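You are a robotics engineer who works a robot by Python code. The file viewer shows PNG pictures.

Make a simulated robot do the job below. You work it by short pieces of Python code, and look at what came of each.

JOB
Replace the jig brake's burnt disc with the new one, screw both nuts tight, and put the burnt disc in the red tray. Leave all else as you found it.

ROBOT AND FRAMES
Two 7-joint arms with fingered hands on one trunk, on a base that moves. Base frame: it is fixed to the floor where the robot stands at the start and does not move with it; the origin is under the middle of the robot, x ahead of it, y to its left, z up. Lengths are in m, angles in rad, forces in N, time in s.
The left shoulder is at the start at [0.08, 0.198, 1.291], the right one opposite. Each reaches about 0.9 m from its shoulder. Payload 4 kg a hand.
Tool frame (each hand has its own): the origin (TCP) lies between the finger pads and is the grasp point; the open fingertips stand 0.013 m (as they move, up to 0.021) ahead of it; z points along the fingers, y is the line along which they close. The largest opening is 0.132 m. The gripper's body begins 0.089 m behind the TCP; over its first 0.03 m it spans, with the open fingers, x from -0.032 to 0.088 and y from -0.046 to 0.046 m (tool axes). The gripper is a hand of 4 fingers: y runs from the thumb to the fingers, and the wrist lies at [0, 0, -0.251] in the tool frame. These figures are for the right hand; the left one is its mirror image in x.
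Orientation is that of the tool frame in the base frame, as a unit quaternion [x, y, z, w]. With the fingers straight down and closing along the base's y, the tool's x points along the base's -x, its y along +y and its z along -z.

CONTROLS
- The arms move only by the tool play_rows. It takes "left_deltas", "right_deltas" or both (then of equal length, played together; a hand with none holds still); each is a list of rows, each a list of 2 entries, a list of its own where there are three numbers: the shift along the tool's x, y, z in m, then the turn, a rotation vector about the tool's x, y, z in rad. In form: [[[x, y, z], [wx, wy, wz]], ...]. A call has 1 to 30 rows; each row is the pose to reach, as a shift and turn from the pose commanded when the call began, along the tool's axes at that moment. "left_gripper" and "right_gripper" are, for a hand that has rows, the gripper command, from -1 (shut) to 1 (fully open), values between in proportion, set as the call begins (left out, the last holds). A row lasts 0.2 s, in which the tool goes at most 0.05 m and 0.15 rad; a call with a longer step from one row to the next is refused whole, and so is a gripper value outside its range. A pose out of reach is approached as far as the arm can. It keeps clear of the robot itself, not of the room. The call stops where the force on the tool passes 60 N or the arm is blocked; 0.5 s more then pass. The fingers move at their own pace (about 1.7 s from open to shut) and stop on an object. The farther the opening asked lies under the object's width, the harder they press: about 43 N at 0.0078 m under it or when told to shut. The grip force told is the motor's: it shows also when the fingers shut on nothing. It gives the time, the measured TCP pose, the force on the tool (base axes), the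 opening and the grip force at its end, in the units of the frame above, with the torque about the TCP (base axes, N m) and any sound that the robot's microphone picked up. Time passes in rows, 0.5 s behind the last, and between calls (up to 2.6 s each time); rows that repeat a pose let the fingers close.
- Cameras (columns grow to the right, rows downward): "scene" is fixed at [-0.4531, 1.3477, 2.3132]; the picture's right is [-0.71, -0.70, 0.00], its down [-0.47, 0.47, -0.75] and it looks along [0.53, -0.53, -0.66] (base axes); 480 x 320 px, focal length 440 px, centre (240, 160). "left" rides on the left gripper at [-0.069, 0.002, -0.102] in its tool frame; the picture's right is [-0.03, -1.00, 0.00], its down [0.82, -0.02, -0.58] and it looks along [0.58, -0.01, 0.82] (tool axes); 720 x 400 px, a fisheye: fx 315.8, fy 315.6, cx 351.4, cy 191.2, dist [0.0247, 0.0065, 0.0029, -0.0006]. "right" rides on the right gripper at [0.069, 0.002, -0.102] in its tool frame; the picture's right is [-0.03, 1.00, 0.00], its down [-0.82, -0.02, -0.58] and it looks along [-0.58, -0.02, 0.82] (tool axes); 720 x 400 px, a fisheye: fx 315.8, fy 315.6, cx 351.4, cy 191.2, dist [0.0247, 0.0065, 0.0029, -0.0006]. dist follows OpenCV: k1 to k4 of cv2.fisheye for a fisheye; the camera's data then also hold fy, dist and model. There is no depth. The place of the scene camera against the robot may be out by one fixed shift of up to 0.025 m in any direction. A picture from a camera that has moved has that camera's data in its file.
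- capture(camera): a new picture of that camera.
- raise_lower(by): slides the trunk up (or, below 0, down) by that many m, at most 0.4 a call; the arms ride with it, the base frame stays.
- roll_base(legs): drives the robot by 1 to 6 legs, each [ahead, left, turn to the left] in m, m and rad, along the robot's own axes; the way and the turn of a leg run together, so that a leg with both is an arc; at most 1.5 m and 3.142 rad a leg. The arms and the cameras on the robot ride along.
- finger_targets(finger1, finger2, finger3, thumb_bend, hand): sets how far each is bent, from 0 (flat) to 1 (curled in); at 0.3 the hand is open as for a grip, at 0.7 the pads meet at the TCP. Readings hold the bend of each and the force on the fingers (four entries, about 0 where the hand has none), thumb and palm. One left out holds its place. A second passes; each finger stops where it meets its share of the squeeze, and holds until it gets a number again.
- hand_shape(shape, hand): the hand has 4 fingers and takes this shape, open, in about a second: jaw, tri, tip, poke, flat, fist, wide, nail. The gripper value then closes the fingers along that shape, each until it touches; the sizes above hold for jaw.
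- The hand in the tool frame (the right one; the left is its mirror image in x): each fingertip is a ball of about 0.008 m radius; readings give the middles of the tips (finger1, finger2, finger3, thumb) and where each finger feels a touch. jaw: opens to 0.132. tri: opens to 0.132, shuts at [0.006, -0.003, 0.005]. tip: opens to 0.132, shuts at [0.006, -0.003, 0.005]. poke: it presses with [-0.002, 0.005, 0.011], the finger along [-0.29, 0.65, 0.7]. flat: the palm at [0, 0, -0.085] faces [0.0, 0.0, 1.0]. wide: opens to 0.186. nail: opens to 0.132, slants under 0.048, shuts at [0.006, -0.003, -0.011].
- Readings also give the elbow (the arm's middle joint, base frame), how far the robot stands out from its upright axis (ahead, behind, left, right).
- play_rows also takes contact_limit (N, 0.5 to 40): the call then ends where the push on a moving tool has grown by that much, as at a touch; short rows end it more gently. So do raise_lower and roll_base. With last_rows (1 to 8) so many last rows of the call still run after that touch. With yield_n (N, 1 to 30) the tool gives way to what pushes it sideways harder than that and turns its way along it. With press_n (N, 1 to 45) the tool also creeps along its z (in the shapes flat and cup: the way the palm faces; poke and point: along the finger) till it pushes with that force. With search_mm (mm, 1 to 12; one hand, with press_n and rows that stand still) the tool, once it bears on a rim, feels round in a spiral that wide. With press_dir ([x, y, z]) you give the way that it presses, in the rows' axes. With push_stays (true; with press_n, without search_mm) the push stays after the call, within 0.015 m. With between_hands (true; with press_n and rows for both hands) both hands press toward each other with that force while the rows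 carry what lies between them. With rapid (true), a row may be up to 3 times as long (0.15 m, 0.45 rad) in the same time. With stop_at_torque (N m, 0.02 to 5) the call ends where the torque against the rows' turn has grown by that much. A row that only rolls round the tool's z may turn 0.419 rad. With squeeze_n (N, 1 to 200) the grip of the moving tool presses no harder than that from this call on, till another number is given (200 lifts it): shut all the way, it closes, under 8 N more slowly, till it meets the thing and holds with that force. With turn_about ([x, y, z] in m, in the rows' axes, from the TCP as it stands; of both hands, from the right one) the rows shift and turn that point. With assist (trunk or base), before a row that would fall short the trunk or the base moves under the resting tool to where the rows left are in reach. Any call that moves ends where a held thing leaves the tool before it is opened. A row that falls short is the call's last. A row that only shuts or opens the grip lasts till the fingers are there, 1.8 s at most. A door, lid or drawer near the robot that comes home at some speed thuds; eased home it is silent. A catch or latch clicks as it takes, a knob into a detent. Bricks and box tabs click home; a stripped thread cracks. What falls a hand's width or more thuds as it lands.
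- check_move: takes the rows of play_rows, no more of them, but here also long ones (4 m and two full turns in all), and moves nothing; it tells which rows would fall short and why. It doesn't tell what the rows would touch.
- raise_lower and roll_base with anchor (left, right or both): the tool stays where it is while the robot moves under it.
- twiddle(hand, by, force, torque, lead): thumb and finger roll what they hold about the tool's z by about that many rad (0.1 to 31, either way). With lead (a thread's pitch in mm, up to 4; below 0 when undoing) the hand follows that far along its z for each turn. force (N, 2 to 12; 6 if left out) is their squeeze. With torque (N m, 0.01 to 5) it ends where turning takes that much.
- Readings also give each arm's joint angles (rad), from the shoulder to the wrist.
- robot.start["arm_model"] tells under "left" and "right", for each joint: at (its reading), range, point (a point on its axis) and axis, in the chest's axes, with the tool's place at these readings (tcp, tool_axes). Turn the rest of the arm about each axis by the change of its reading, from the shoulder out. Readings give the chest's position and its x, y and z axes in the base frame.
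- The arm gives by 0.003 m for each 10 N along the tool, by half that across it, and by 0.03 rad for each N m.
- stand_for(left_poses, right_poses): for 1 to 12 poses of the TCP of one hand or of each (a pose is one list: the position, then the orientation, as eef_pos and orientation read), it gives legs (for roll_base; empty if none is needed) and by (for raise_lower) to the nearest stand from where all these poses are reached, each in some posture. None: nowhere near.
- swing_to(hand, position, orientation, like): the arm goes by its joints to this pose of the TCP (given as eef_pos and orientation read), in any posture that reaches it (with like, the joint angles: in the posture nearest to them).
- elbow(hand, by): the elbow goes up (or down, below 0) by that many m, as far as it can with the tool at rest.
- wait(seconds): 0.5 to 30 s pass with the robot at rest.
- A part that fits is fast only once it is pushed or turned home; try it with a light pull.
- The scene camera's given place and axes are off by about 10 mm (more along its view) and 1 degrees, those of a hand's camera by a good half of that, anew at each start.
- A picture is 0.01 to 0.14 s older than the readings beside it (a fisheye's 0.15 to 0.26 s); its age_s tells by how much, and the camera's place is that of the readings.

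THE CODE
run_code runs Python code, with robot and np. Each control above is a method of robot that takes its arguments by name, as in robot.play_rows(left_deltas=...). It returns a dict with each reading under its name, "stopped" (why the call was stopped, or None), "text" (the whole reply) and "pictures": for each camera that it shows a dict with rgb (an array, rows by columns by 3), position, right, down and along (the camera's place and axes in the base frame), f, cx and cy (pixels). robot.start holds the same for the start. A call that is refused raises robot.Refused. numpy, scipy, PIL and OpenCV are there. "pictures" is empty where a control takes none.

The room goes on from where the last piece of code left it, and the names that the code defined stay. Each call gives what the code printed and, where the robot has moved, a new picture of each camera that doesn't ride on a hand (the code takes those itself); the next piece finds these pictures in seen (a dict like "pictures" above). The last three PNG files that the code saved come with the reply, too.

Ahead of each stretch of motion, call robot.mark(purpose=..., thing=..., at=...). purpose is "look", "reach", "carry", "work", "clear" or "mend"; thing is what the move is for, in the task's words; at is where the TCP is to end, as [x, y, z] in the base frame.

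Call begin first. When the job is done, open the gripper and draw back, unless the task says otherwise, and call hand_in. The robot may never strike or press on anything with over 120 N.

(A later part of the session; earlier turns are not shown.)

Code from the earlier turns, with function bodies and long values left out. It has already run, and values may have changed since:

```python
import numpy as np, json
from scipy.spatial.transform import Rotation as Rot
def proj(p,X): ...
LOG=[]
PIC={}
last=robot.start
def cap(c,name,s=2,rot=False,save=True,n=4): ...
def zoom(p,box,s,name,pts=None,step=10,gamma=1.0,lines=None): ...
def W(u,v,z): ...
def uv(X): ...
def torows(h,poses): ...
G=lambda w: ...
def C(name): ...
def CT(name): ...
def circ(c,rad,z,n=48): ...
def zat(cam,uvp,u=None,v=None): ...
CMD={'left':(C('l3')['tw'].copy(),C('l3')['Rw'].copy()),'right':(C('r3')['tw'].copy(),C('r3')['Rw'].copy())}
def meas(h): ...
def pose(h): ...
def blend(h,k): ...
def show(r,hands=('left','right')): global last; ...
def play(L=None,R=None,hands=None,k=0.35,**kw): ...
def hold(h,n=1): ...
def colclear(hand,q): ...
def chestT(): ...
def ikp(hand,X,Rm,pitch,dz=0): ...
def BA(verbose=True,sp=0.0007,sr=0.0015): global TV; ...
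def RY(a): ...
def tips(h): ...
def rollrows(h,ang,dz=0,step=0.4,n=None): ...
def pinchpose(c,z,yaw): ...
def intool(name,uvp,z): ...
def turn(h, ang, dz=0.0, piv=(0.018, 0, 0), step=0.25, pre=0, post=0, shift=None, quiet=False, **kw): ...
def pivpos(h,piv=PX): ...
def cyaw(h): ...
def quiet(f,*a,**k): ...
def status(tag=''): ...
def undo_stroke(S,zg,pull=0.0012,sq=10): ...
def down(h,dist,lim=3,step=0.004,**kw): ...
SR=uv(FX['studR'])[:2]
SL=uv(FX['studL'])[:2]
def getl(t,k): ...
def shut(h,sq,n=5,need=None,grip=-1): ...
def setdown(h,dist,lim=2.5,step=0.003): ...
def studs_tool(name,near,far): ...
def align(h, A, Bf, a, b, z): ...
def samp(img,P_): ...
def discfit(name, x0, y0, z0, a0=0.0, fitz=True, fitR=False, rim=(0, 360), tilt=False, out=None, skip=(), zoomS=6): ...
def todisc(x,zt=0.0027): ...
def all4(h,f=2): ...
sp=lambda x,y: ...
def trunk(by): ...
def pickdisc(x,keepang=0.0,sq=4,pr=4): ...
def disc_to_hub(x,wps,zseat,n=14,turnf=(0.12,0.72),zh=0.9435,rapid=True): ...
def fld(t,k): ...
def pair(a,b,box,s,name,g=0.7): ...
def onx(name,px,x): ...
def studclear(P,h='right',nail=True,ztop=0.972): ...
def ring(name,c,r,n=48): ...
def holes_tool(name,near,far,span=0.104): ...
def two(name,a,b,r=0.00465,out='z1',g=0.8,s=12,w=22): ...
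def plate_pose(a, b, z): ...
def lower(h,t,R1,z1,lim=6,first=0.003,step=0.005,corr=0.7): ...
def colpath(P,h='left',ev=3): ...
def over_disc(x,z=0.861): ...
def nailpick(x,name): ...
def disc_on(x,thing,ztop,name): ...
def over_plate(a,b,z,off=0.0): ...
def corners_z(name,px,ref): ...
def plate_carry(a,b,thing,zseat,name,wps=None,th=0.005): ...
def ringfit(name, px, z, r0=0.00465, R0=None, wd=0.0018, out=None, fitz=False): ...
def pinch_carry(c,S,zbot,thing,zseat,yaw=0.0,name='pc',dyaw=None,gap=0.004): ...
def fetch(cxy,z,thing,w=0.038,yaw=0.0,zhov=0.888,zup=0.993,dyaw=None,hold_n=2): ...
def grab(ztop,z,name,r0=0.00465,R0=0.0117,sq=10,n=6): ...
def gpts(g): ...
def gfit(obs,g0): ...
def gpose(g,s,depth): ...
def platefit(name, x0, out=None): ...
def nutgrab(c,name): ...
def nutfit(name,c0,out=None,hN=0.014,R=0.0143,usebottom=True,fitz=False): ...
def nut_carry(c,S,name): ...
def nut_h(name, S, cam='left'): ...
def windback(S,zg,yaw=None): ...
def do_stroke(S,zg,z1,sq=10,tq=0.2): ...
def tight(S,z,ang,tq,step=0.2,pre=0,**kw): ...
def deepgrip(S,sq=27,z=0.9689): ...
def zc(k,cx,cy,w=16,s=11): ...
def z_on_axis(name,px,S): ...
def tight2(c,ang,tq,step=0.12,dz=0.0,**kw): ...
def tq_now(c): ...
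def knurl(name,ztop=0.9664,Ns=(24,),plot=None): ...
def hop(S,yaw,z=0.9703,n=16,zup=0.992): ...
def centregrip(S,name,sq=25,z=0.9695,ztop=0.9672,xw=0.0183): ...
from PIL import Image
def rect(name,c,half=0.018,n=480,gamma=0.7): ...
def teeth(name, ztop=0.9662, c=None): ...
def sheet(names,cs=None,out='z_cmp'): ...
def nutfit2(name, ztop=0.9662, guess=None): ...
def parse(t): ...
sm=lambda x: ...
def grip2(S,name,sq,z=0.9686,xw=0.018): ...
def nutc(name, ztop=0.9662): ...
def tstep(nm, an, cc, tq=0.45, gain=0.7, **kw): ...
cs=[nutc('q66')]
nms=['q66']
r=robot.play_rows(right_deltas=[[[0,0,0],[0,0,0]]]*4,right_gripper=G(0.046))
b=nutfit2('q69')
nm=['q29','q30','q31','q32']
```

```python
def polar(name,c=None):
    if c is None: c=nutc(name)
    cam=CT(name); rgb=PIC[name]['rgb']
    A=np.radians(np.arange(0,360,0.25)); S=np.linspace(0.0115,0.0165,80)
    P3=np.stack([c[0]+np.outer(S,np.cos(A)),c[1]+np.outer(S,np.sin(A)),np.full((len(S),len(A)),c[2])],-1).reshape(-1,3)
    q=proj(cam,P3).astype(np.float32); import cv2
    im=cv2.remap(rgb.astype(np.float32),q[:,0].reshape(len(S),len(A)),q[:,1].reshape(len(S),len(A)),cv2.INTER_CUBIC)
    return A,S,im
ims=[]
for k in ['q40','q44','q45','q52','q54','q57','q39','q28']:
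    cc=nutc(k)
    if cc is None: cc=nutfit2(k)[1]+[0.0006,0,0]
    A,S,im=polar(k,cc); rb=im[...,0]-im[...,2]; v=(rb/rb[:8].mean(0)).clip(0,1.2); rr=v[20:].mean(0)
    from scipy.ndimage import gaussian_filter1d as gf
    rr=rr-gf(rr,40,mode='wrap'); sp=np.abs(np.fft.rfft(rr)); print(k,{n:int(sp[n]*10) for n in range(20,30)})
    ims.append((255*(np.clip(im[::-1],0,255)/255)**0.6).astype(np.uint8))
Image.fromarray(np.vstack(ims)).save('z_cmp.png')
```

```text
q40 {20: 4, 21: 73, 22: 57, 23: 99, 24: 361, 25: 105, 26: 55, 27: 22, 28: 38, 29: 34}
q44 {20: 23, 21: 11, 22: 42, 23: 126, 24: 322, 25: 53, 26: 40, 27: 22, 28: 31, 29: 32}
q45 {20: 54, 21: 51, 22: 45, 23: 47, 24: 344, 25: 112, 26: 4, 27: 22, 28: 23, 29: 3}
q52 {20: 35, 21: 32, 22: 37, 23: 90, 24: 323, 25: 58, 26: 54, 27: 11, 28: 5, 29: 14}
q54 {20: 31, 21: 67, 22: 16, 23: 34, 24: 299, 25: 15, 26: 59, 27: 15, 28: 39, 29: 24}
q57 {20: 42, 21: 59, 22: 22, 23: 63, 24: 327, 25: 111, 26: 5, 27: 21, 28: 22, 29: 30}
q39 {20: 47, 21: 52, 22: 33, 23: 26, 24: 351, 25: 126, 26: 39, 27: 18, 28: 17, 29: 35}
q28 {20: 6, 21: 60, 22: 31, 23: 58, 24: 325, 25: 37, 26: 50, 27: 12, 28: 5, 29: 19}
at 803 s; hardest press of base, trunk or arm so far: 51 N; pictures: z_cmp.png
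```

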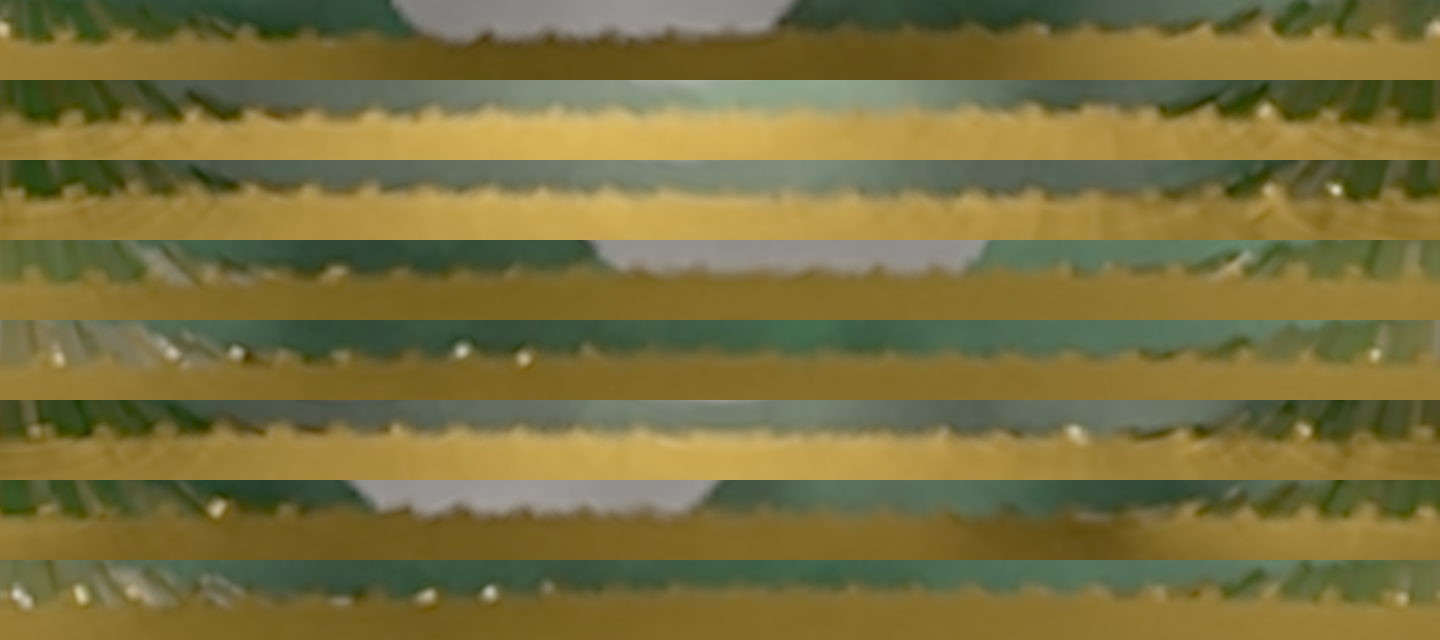

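```python
robot.mark(purpose='reach',thing='right nut',at=[float(x) for x in W(SR[0],SR[1]+0.018,0.9686)])
r=hop((SR[0]+0.0003,SR[1]+0.0005),0.6,z=0.9688,n=14)
def grip3(name,sq,z=0.9686,xw=0.0181):
    cap('right',name,n=6,save=False); c=nutc(name)
    if c is None: c=nutfit2(name)[1]+[0.0007,0,0]
    print('open',c); knurl(name,ztop=0.9662)
    p,Rm=meas('right'); pc,Rc=CMD['right']
    e=Rm@np.r_[c[0]-xw,c[1],0]; e[2]=z-p[2]
    assert np.linalg.norm(e)<0.005
    r=quiet(play,R=[(pc+e*0.9,Rc)]*8,right_gripper=-1,squeeze_n=sq,k=0.3)
    if min(last['right_finger forces'][i] for i in (0,4))<0.7*sq:
        r=robot.wait(seconds=0.5); quiet(lambda:(show(r,['right']),r)[1])
    status('grip'); print(last['right_touch'])
    cap('right',name+'b',n=6,save=False); c2=nutc(name+'b'); print('shut',c2); knurl(name+'b',ztop=0.9662)
    sheet([name,name+'b'],[c,c2]); return c2
c=grip3('q70',22)
```

```text
hop t 807.4 piv [ 0.0026 -0.052   0.9683] cmd z 0.9685 F [ 0.1 -0.4  2.1] Tz -0.04 ff 0.0 0.0 tips y 0.0295 -0.0291 z 0.0049 0.0044 j7 -0.819
open [0.0186 0.0006 0.0018]
q70 yaw 0.607 (N, amp mm, tool phase, world phase) [(24, np.float64(0.112), np.float64(-0.015), np.float64(0.099))]
grip t 810.3 piv [ 0.0025 -0.0536  0.9693] cmd z 0.9690 F [-0.5  0.1  0. ] Tz -0.02 ff 17.8 16.9 tips y 0.0165 -0.0182 z 0.004 0.0037 j7 -0.819
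[[0.0193, 0.0133, 0.0037], None, None, [0.0177, -0.013, 0.0037]]
shut [ 0.0171 -0.0003  0.0028]
q70b yaw 0.605 (N, amp mm, tool phase, world phase) [(24, np.float64(0.083), np.float64(-0.027), np.float64(0.109))]
at 810 s; hardest press of base, trunk or arm so far: 51 N; pictures: scene, z_cmp.png
```

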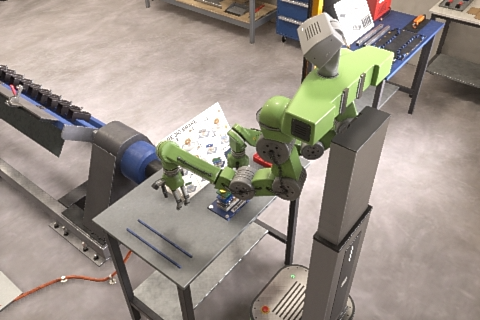

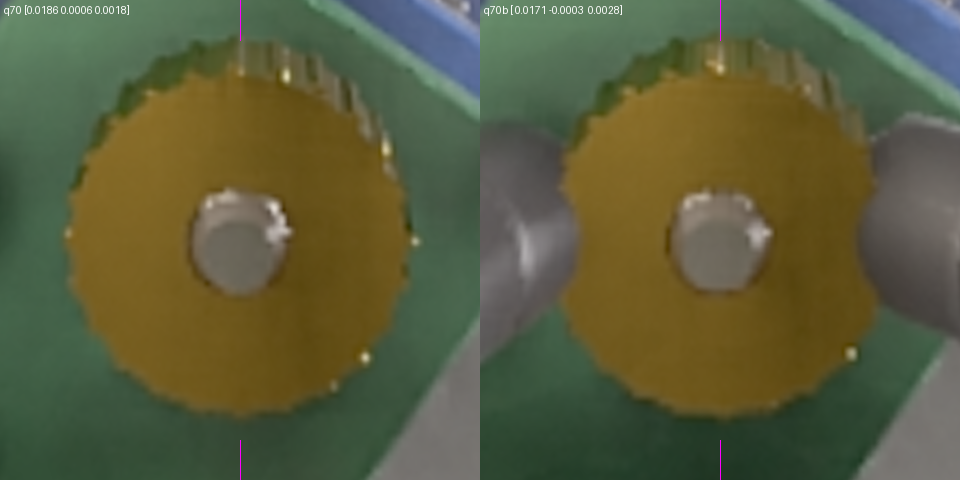

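```python
robot.mark(purpose='work',thing='right nut',at=[float(x) for x in meas('right')[0]])
def tstep2(nm,an,cc,tq=0.45,gain=0.7,x0=0.0175,**kw):
    p,Rm=meas('right'); F=np.array(last.get('right_mean force',last['right_force'])); Ft=Rm.T@F
    sh=Rm@np.array([gain*(cc[0]-x0),np.clip(Ft[1]*0.0002,-0.001,0.001),0]); sh[2]=0
    r=tight2(np.array([cc[0],cc[1],0]),an,tq,step=0.1,contact_limit=8,post=2,dz=-0.0001,shift=sh,**kw)
    cap('right',nm,n=6,save=False); c2=nutc(nm); Ft=meas('right')[1].T@np.array(last.get('right_mean force',last['right_force']))
    print('   nut',c2,'F tool',Ft.round(1),last['right_touch']); knurl(nm,ztop=0.9662)
    return r,c2
cs=[c]; nms=['q70b']
for nm,an in (('q71',-0.39),('q72',-0.2)):
    r,cc=tstep2(nm,an,cs[-1],tq=0.42)
    if cc is None or r['stopped']: break
    cs.append(cc); nms.append(nm)
    if abs(cc[0]-0.0175)>0.0018: break
sheet(nms,cs)
```

```text
None [] yaw 0.21 torque about nut 0.36
 tight t 813.0 piv [ 0.0022 -0.0545  0.9688] cmd z 0.9690 F [ 0.6 -0.1 -0.1] Tz 0.35 ff 23.1 23.7 tips y 0.0165 -0.0176 z 0.004 0.0042 j7 -0.469
   nut [ 0.0179 -0.0007  0.0024] F tool [ 0.2 -0.6  0.1] [[0.0172, 0.0138, 0.0033], None, None, [0.0178, -0.0135, 0.0039]]
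q71 yaw 0.227 (N, amp mm, tool phase, world phase) [(24, np.float64(0.091), np.float64(-0.13), np.float64(0.096))]
stopped in row 3 (right hand): the force on the tool changed by as much as was asked; the commanded pose now lies on the row's line, as far along as the tool got [] yaw 0.13 torque about nut -0.01
 tight t 814.1 piv [ 0.0018 -0.0491  0.9699] cmd z 0.9700 F [-0.2  8.5  0. ] Tz -0.01 ff 18.5 19.5 tips y 0.0153 -0.0179 z 0.0039 0.0044 j7 -0.372
   nut [ 0.0218 -0.0009  0.0038] F tool [-8.4 -0.8  0.1] [[0.0203, 0.0124, 0.0044], None, None, [0.0198, -0.014, 0.0045]]
q72 yaw 0.126 (N, amp mm, tool phase, world phase) [(24, np.float64(0.084), np.float64(0.04), np.float64(0.086))]
at 814 s; hardest press of base, trunk or arm so far: 51 N; pictures: scene, z_cmp.png
```

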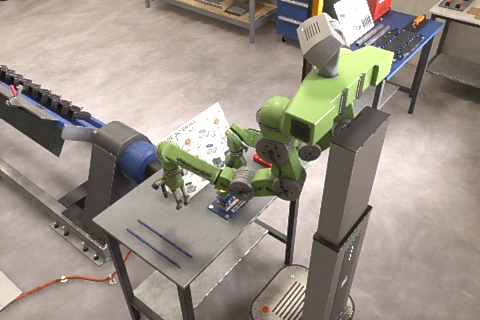

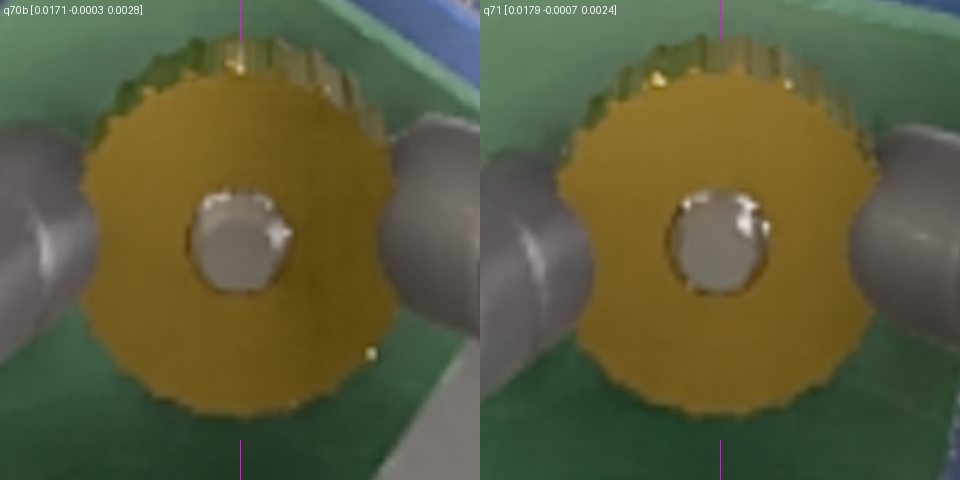

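```python
robot.mark(purpose='reach',thing='left nut',at=[float(x) for x in W(SL[0],SL[1]+0.018,0.9686)])
r=hop((SL[0]+0.0003,SL[1]+0.0010),0.45,z=0.9686,n=11)
c=grip3('q73',32,z=0.9682,xw=0.0178)
```

```text
hop t 819.4 piv [0.0023 0.0494 0.9691] cmd z 0.9687 F [ 0.3 -1.1  4.7] Tz 0.01 ff 0.0 0.1 tips y 0.03 -0.0296 z 0.0057 0.004 j7 -0.447
open [ 0.0167 -0.0003  0.0029]
q73 yaw 0.447 (N, amp mm, tool phase, world phase) [(24, np.float64(0.075), np.float64(0.102), np.float64(0.083))]
grip t 822.8 piv [0.0038 0.0507 0.968 ] cmd z 0.9679 F [2.6 1.2 4.6] Tz 0.02 ff 29.4 32.5 tips y 0.0154 -0.0128 z 0.0036 0.0055 j7 -0.447
[[0.0178, 0.0139, 0.0038], None, None, [0.0186, -0.0116, 0.0043]]
shut [0.0167 0.0009 0.0017]
q73b yaw 0.449 (N, amp mm, tool phase, world phase) [(24, np.float64(0.083), np.float64(-0.123), np.float64(0.049))]
at 823 s; hardest press of base, trunk or arm so far: 51 N; pictures: scene, z_cmp.png
```

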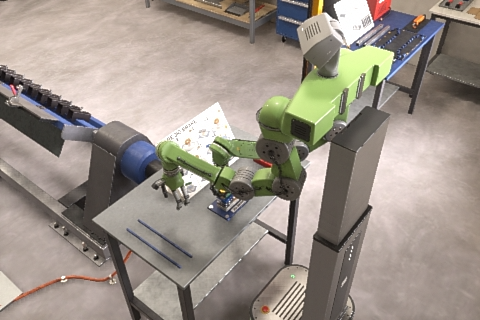

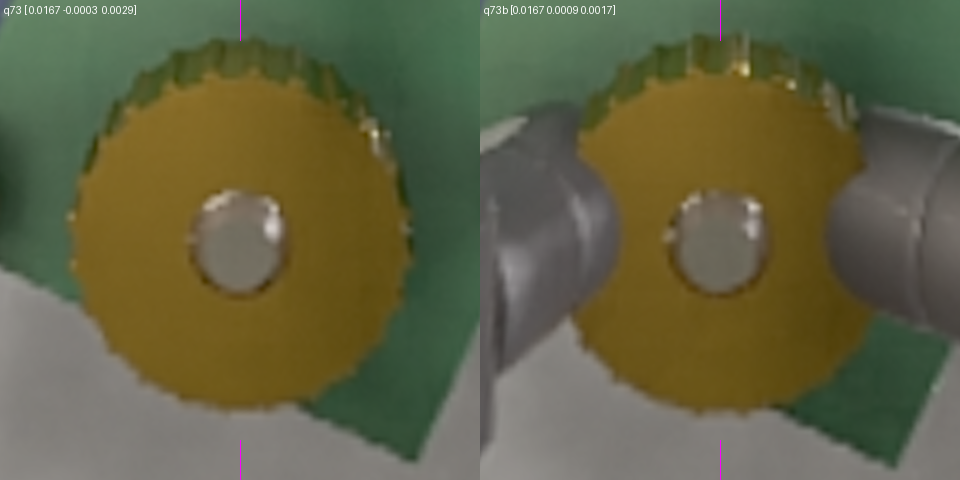

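```python
robot.mark(purpose='work',thing='left nut',at=[float(x) for x in meas('right')[0]])
cs=[c]; nms=['q73b']
for nm,an in (('q74',-0.26),('q75',-0.13)):
    r,cc=tstep2(nm,an,cs[-1],tq=0.45,x0=0.0171)
    if cc is None or r['stopped']: break
    cs.append(cc); nms.append(nm)
    if abs(cc[0]-0.0171)>0.0013: break
sheet(nms,cs)
```

```text
None [] yaw 0.19 torque about nut 0.13
 tight t 824.7 piv [0.0042 0.0499 0.9687] cmd z 0.9679 F [ 3.2 -3.   7.4] Tz 0.17 ff 31.3 33.8 tips y 0.0154 -0.0128 z 0.0036 0.0054 j7 -0.211
   nut [0.0156 0.0006 0.0027] F tool [ 3.6 -2.7 -7.4] [[0.0174, 0.0144, 0.004], None, None, [0.0176, -0.012, 0.0055]]
q74 yaw 0.198 (N, amp mm, tool phase, world phase) [(24, np.float64(0.084), np.float64(-0.091), np.float64(0.027))]
at 828 s; hardest press of base, trunk or arm so far: 51 N; pictures: scene, z_cmp.png
```

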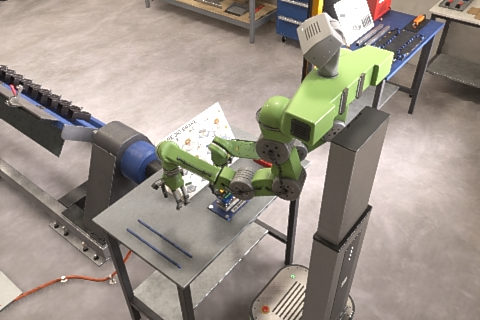

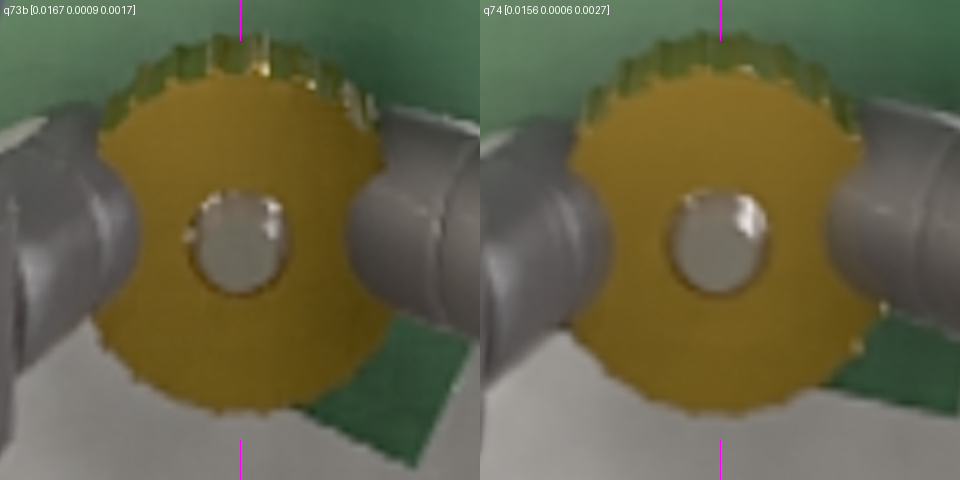

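```python
cap('right','q74c',n=6,save=False); c=nutc('q74c'); print(c); knurl('q74c',ztop=0.9662)
cs=[c]; nms=['q74c']
if c is not None and abs(c[0]-0.0171)<0.002:
    r,cc=tstep2('q75',-0.13,c,tq=0.35,x0=0.0171,gain=1.0)
    if cc is not None: cs.append(cc); nms.append('q75')
sheet(nms,cs)
```

```text
[0.016  0.0009 0.0023]
q74c yaw 0.198 (N, amp mm, tool phase, world phase) [(24, np.float64(0.1), np.float64(-0.095), np.float64(0.031))]
stopped in row 2 (right hand): the force on the tool changed by as much as was asked; the commanded pose now lies on the row's line, as far along as the tool got [] yaw 0.13 torque about nut 1.00
 tight t 830.3 piv [0.0041 0.0504 0.9685] cmd z 0.9684 F [ -2.4 -12.6  18.3] Tz 1.02 ff 0.0 0.1 tips y 0.0154 -0.0128 z 0.0036 0.0054 j7 -0.15
Traceback (most recent call last):
  File "code219", line 4, in <module>
    r,cc=tstep2('q75',-0.13,c,tq=0.35,x0=0.0171,gain=1.0)
         ~~~~~~^^^^^^^^^^^^^^^^^^^^^^^^^^^^^^^^^^^^^^^^^^
  File "code216", line 7, in tstep2
    print('   nut',c2,'F tool',Ft.round(1),last['right_touch']); knurl(nm,ztop=0.9662)
                                           ~~~~^^^^^^^^^^^^^^^
KeyError: 'right_touch'
at 831 s; hardest press of base, trunk or arm so far: 51 N; pictures: scene
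```

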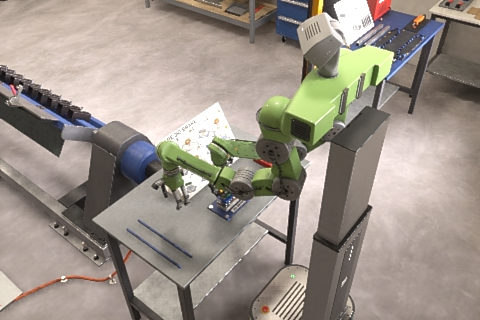

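```python
print(LOG[-1])
robot.mark(purpose='clear',thing='left nut',at=[float(x) for x in meas('right')[0]])
r=robot.play_rows(right_deltas=[[[0,0,0],[0,0,0]]]*4,right_gripper=G(0.05),squeeze_n=10); quiet(lambda:(show(r,['right']),r)[1]); blend('right',1.0); status('open')
print([l for l in r['text'].split('\n') if not l.startswith(('left_','right_'))])
cap('right','q76',n=6,save=False); c=nutc('q76'); print(c); knurl('q75',ztop=0.9662); knurl('q76',ztop=0.9662)
sheet(['q74c','q75','q76'],[nutc('q74c'),np.array([0.0165,0,0.002]),c if c is not None else np.array([0.0165,0,0.002])])
cap('left','l76',n=6,save=False); zoom('l76',(270,250,410,400),7,'z2')
```

```text
time: 830.3
left_eef_pos: [0.6282, 0.6591, 1.0243]
left_orientation: [-0.676, 0.737, -0.001, -0.003]
left_force: [0.0, 0.1, -0.5]
left_ft_torque: [-0.01, 0.0, 0.01]
left_grip_width: 0.0706
left_grasp_force: 0.0
left_shape: jaw
left_bend: [0.48, 0.48, 0.49, 0.48]
left_finger forces: [0.0, 0.0, 0.0, 0.1, 0.1, 0.0]
left_fingertips: [[-0.0178, 0.0442, 0.0048], [0.0185, 0.0438, 0.0055], [0.0178, -0.0431, 0.005], [-0.0186, -0.0433, 0.0051]]
left_joint angles: [0.333, -0.323, 1.321, 0.923, 2.168, 2.487, -1.51]
left_elbow: [0.3582, 0.5263, 1.2032]
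right_eef_pos: [0.5701, 0.4684, 0.9677]
right_orientation: [0.788, -0.615, 0.009, -0.007]
right_force: [-0.9, -12.8, 18.3]
right_ft_torque: [-0.78, -0.85, 0.95]
right_grip_width: 0.0087
right_grasp_force: 32.1
right_shape: tip
right_bend: [0.66, 0.75, 0.71, 0.66]
right_finger forces: [0.0, 0.0, 0.1, 0.1, 0.1, 0.0]
right_fingertips: [[0.0179, 0.0154, 0.0036], [-0.0177, -0.0018, 0.0004], [-0.0181, -0.0069, 0.0052], [0.0165, -0.0128, 0.0054]]
right_joint angles: [-0.859, 0.047, 0.752, 1.066, 2.248, 2.349, -0.15]
right_elbow: [0.389, 0.2195, 1.1697]
right joints allow a turn about the tool's z of: [3.316, -2.967]
trunk travel left (down, up): [-0.835, 0.005]
robot x, y, heading: [0.2064, 0.2776, 0.116]
stands out: [0.543, 0.275, 0.427, 0.292]
chest position: [0.2068, 0.2772, 1.4259]
chest axes: [[0.9932, 0.1163, -0.0019], [-0.1163, 0.9932, -0.0012], [0.0017, 0.0014, 1.0]]
hardest press of base, trunk or arm so far: 51 N
stops so far: 2, the hardest at 75 N
stopped in row 2 (right hand): the force on the tool changed by as much as was asked; the commanded pose now lies on the row's line, as far along as the tool got
open t 832.5 piv [0.0036 0.0502 0.9678] cmd z 0.9678 F [ 0.4 -1.3  2.1] Tz 0.03 ff 0.1 0.0 tips y 0.0324 -0.0324 z 0.0044 0.0054 j7 -0.134
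['time: 832.5', "right joints allow a turn about the tool's z of: [3.316, -2.967]", 'trunk travel left (down, up): [-0.835, 0.005]', 'robot x, y, heading: [0.2065, 0.2776, 0.116]', 'stands out: [0.543, 0.275, 0.427, 0.292]', 'chest position: [0.2067, 0.2774, 1.4259]', 'chest axes: [[0.9932, 0.1162, -0.0018], [-0.1162, 0.9932, -0.0013], [0.0017, 0.0015, 1.0]]', 'hardest press of base, trunk or arm so far: 51 N', 'stops so far: 2, the hardest at 75 N']
[0.0174 0.001  0.0016]
q75 yaw 0.129 (N, amp mm, tool phase, world phase) [(24, np.float64(0.092), np.float64(0.104), np.float64(0.025))]
q76 yaw 0.116 (N, amp mm, tool phase, world phase) [(24, np.float64(0.104), np.float64(0.089), np.float64(0.027))]
at 833 s; hardest press of base, trunk or arm so far: 51 N; pictures: scene, z_cmp.png, z2.png
```

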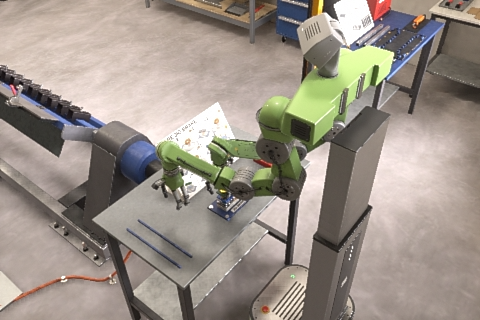

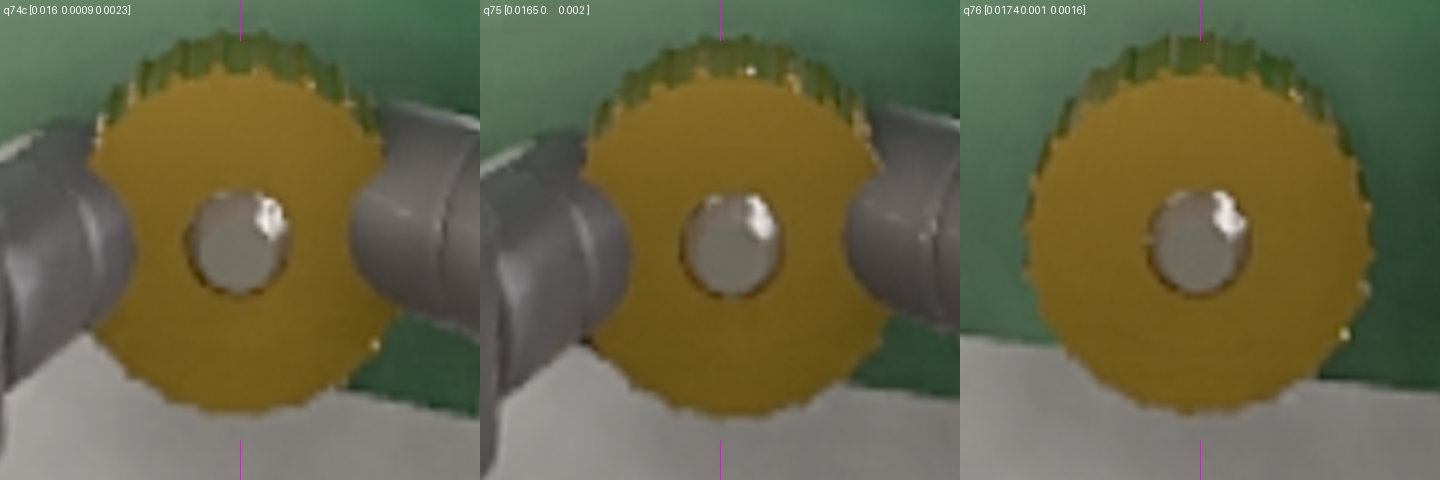

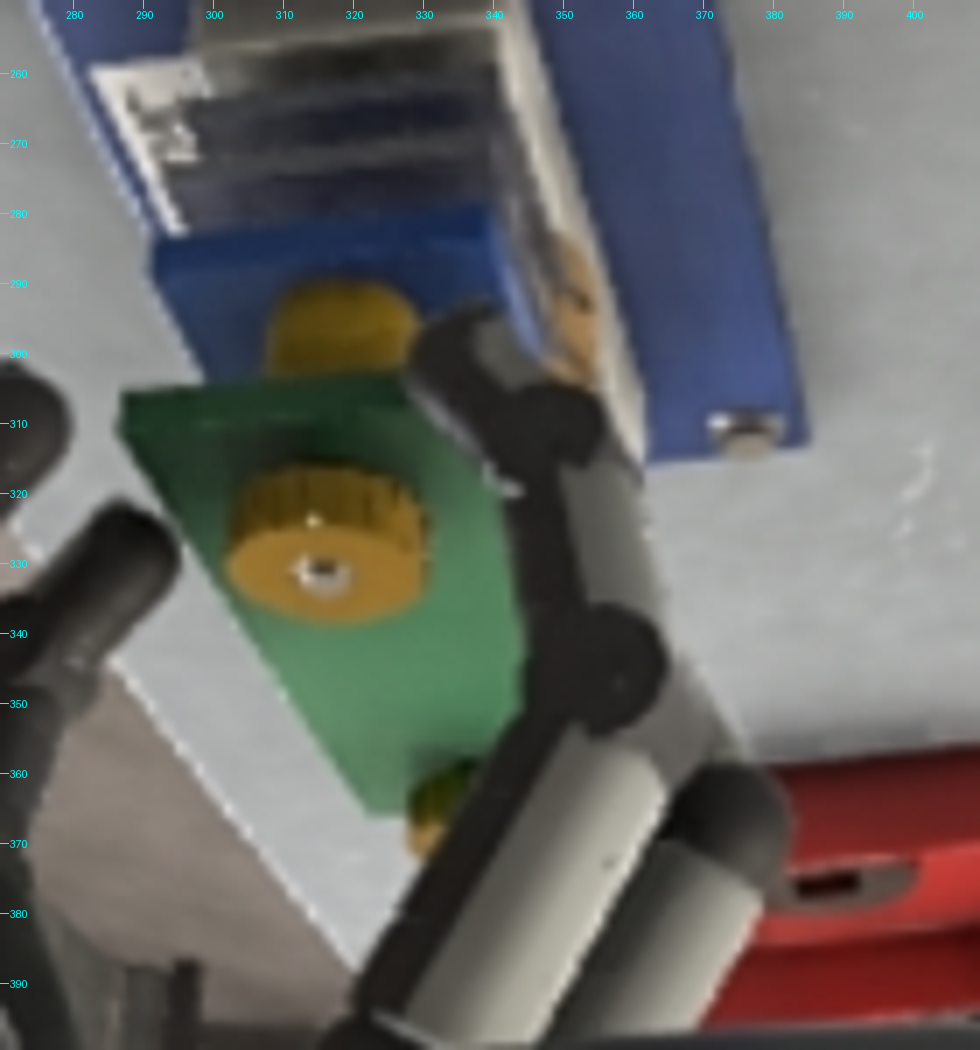

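```python
p0,R0=CMD['right']; tgt=W(0.035,-0.2,1.05); R1=RY(0.0) if callable(RY) else R0
rows=[]; n=14
dR=Rot.from_matrix(R0.T@R1).as_rotvec(); print('turn',dR)
for k in range(1,n+1):
    f=k/n; X=p0+(tgt-p0)*sm((f-0.15)/0.85); X[2]=p0[2]+(tgt[2]-p0[2])*sm(f/0.55)
    rows.append((X,R0@Rot.from_rotvec(dR*sm(f)).as_matrix()))
print(np.array([uv(x[0]) for x in rows]))
ck=robot.check_move(right_deltas=torows('right',rows)); print(ck['text'][:400])
assert np.linalg.norm(dR)<0.3
robot.mark(purpose='clear',thing='jig brake',at=[float(x) for x in tgt])
r=play(R=rows,right_gripper=1.0,squeeze_n=200)
cap('left','lf',n=6,save=False); zoom('lf',(250,200,450,400),5,'z2')
cap('right','rf',n=6,s=2)
cap('scene','sf',n=6,save=False); zoom('sf',(90,90,330,300),5,'z1',step=20)
```

```text
turn [-0.0203  0.0009  0.1159]
[[ 0.0015  0.0681  0.9716]
 [ 0.0015  0.0681  0.9816]
 [ 0.002   0.0637  0.9955]
 [ 0.0038  0.0498  1.0113]
 [ 0.0065  0.0281  1.0268]
 [ 0.0099  0.0006  1.0397]
 [ 0.0139 -0.0308  1.0481]
 [ 0.018  -0.0643  1.05  ]
 [ 0.0222 -0.0978  1.05  ]
 [ 0.0262 -0.1295  1.05  ]
 [ 0.0297 -0.1575  1.05  ]
 [ 0.0325 -0.1798  1.05  ]
 [ 0.0343 -0.1946  1.05  ]
 [ 0.035  -0.2     1.05  ]]
every row is in reach
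right fingertips at the last pose, as now bent (base frame): [[0.603, 0.184, 1.044], [0.6, 0.22, 1.044], [0.664, 0.228, 1.045], [0.668, 0.192, 1.044]]
t 836.2 stopped None chest z 1.4258
right uvz [ 0.035  -0.2009  1.0498] (cmd [ 0.035 -0.2    1.05 ] ) yaw 0.003 tilt [0.004 0.006] F [-0.1, 0.1, -0.3] T [0.0, 0.01, 0.0] w 0.1323 gf 0.0 ff [0.1, 0.0, 0.0, 0.1, 0.0, 0.0] q [-0.222, -0.641, 1.508, 1.127, 2.058, 2.632, -0.869]
  >> hardest press of base, trunk or arm so far: 51 N | stops so far: 2, the hardest at 75 N
at 836 s; hardest press of base, trunk or arm so far: 51 N; pictures: scene, z2.png, rf.png, z1.png
```

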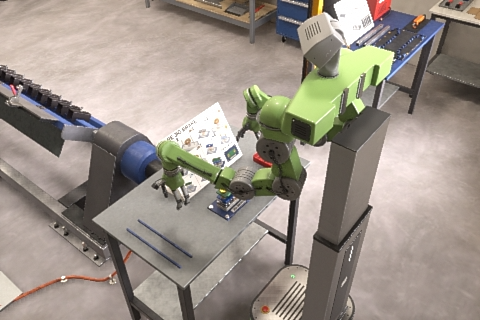

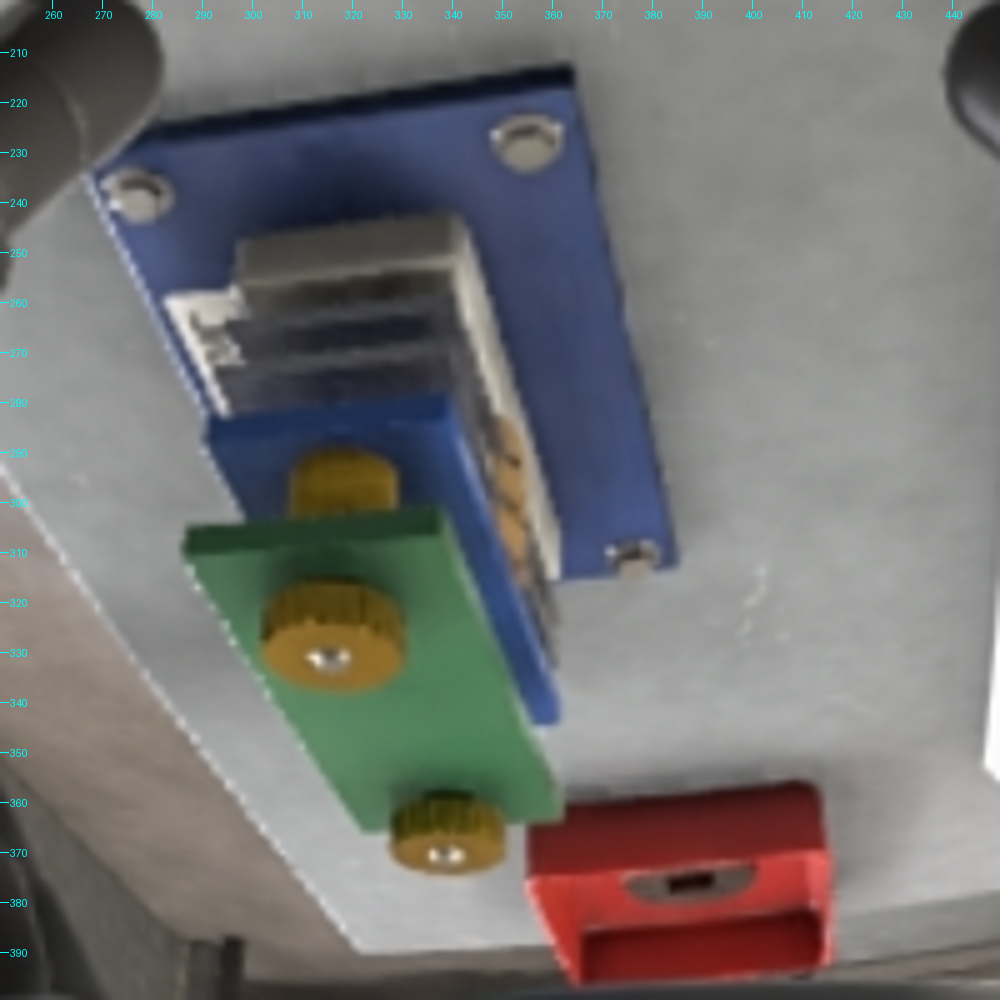

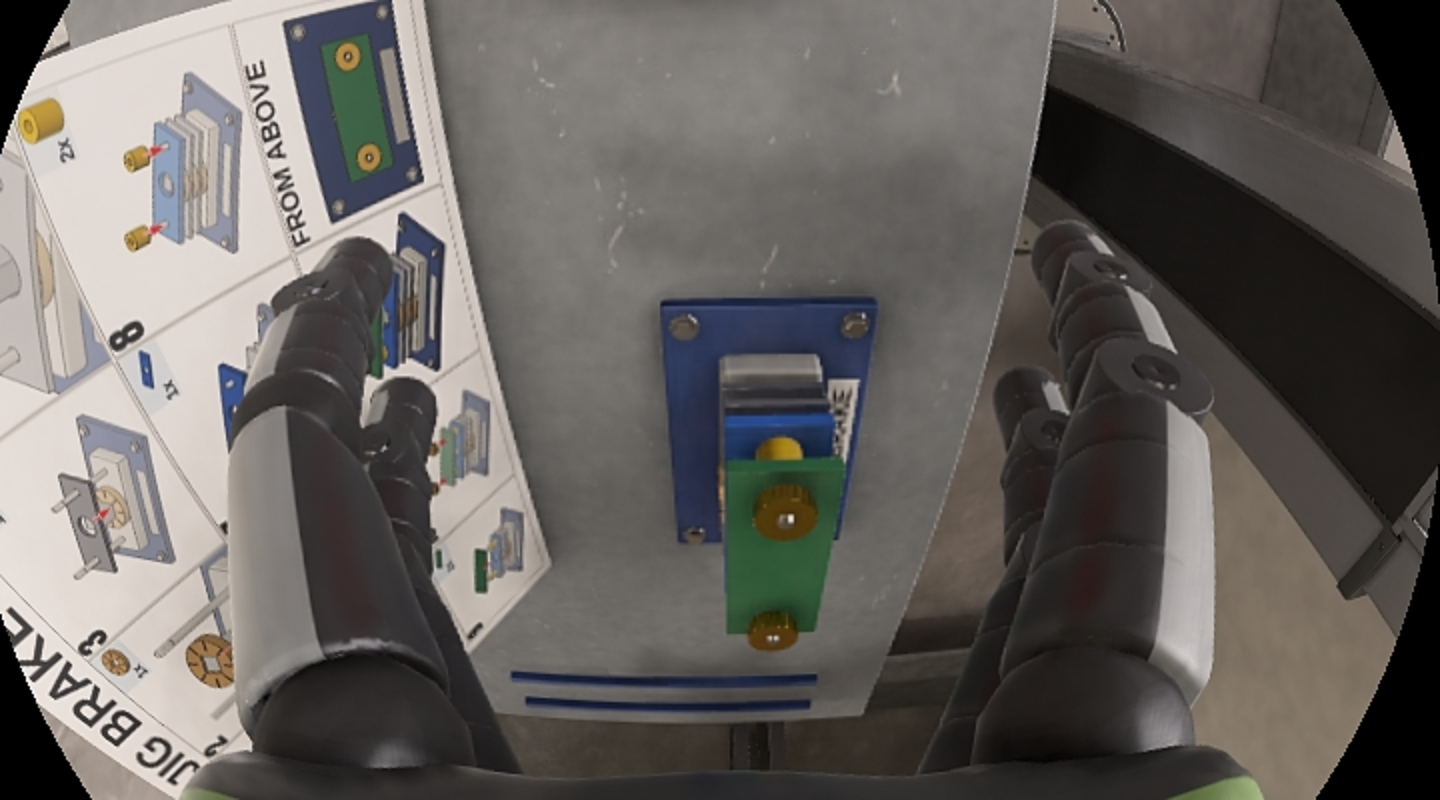

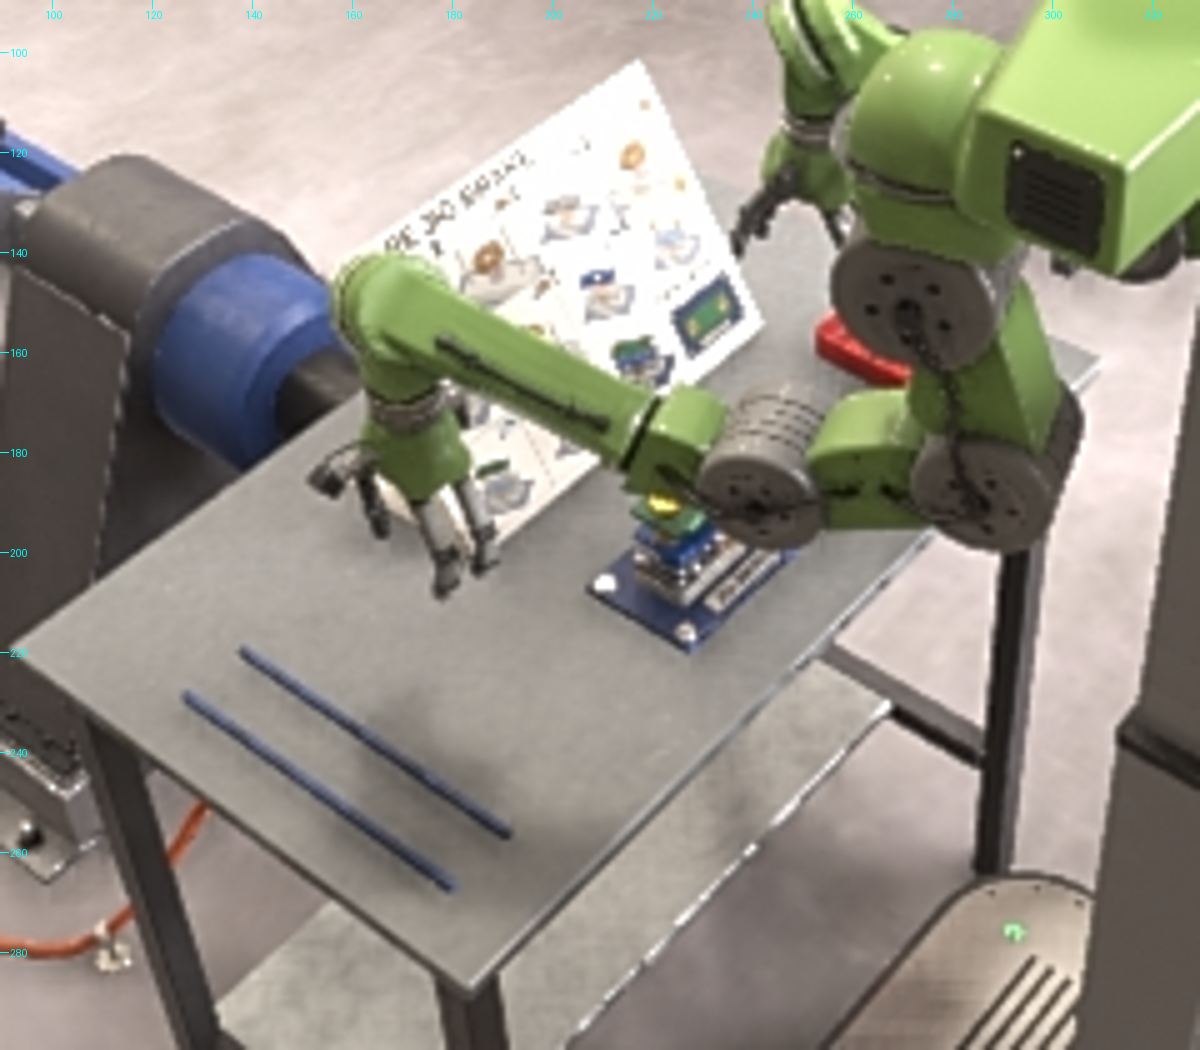

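Request:
hand_in()

```text
Handed in.
```

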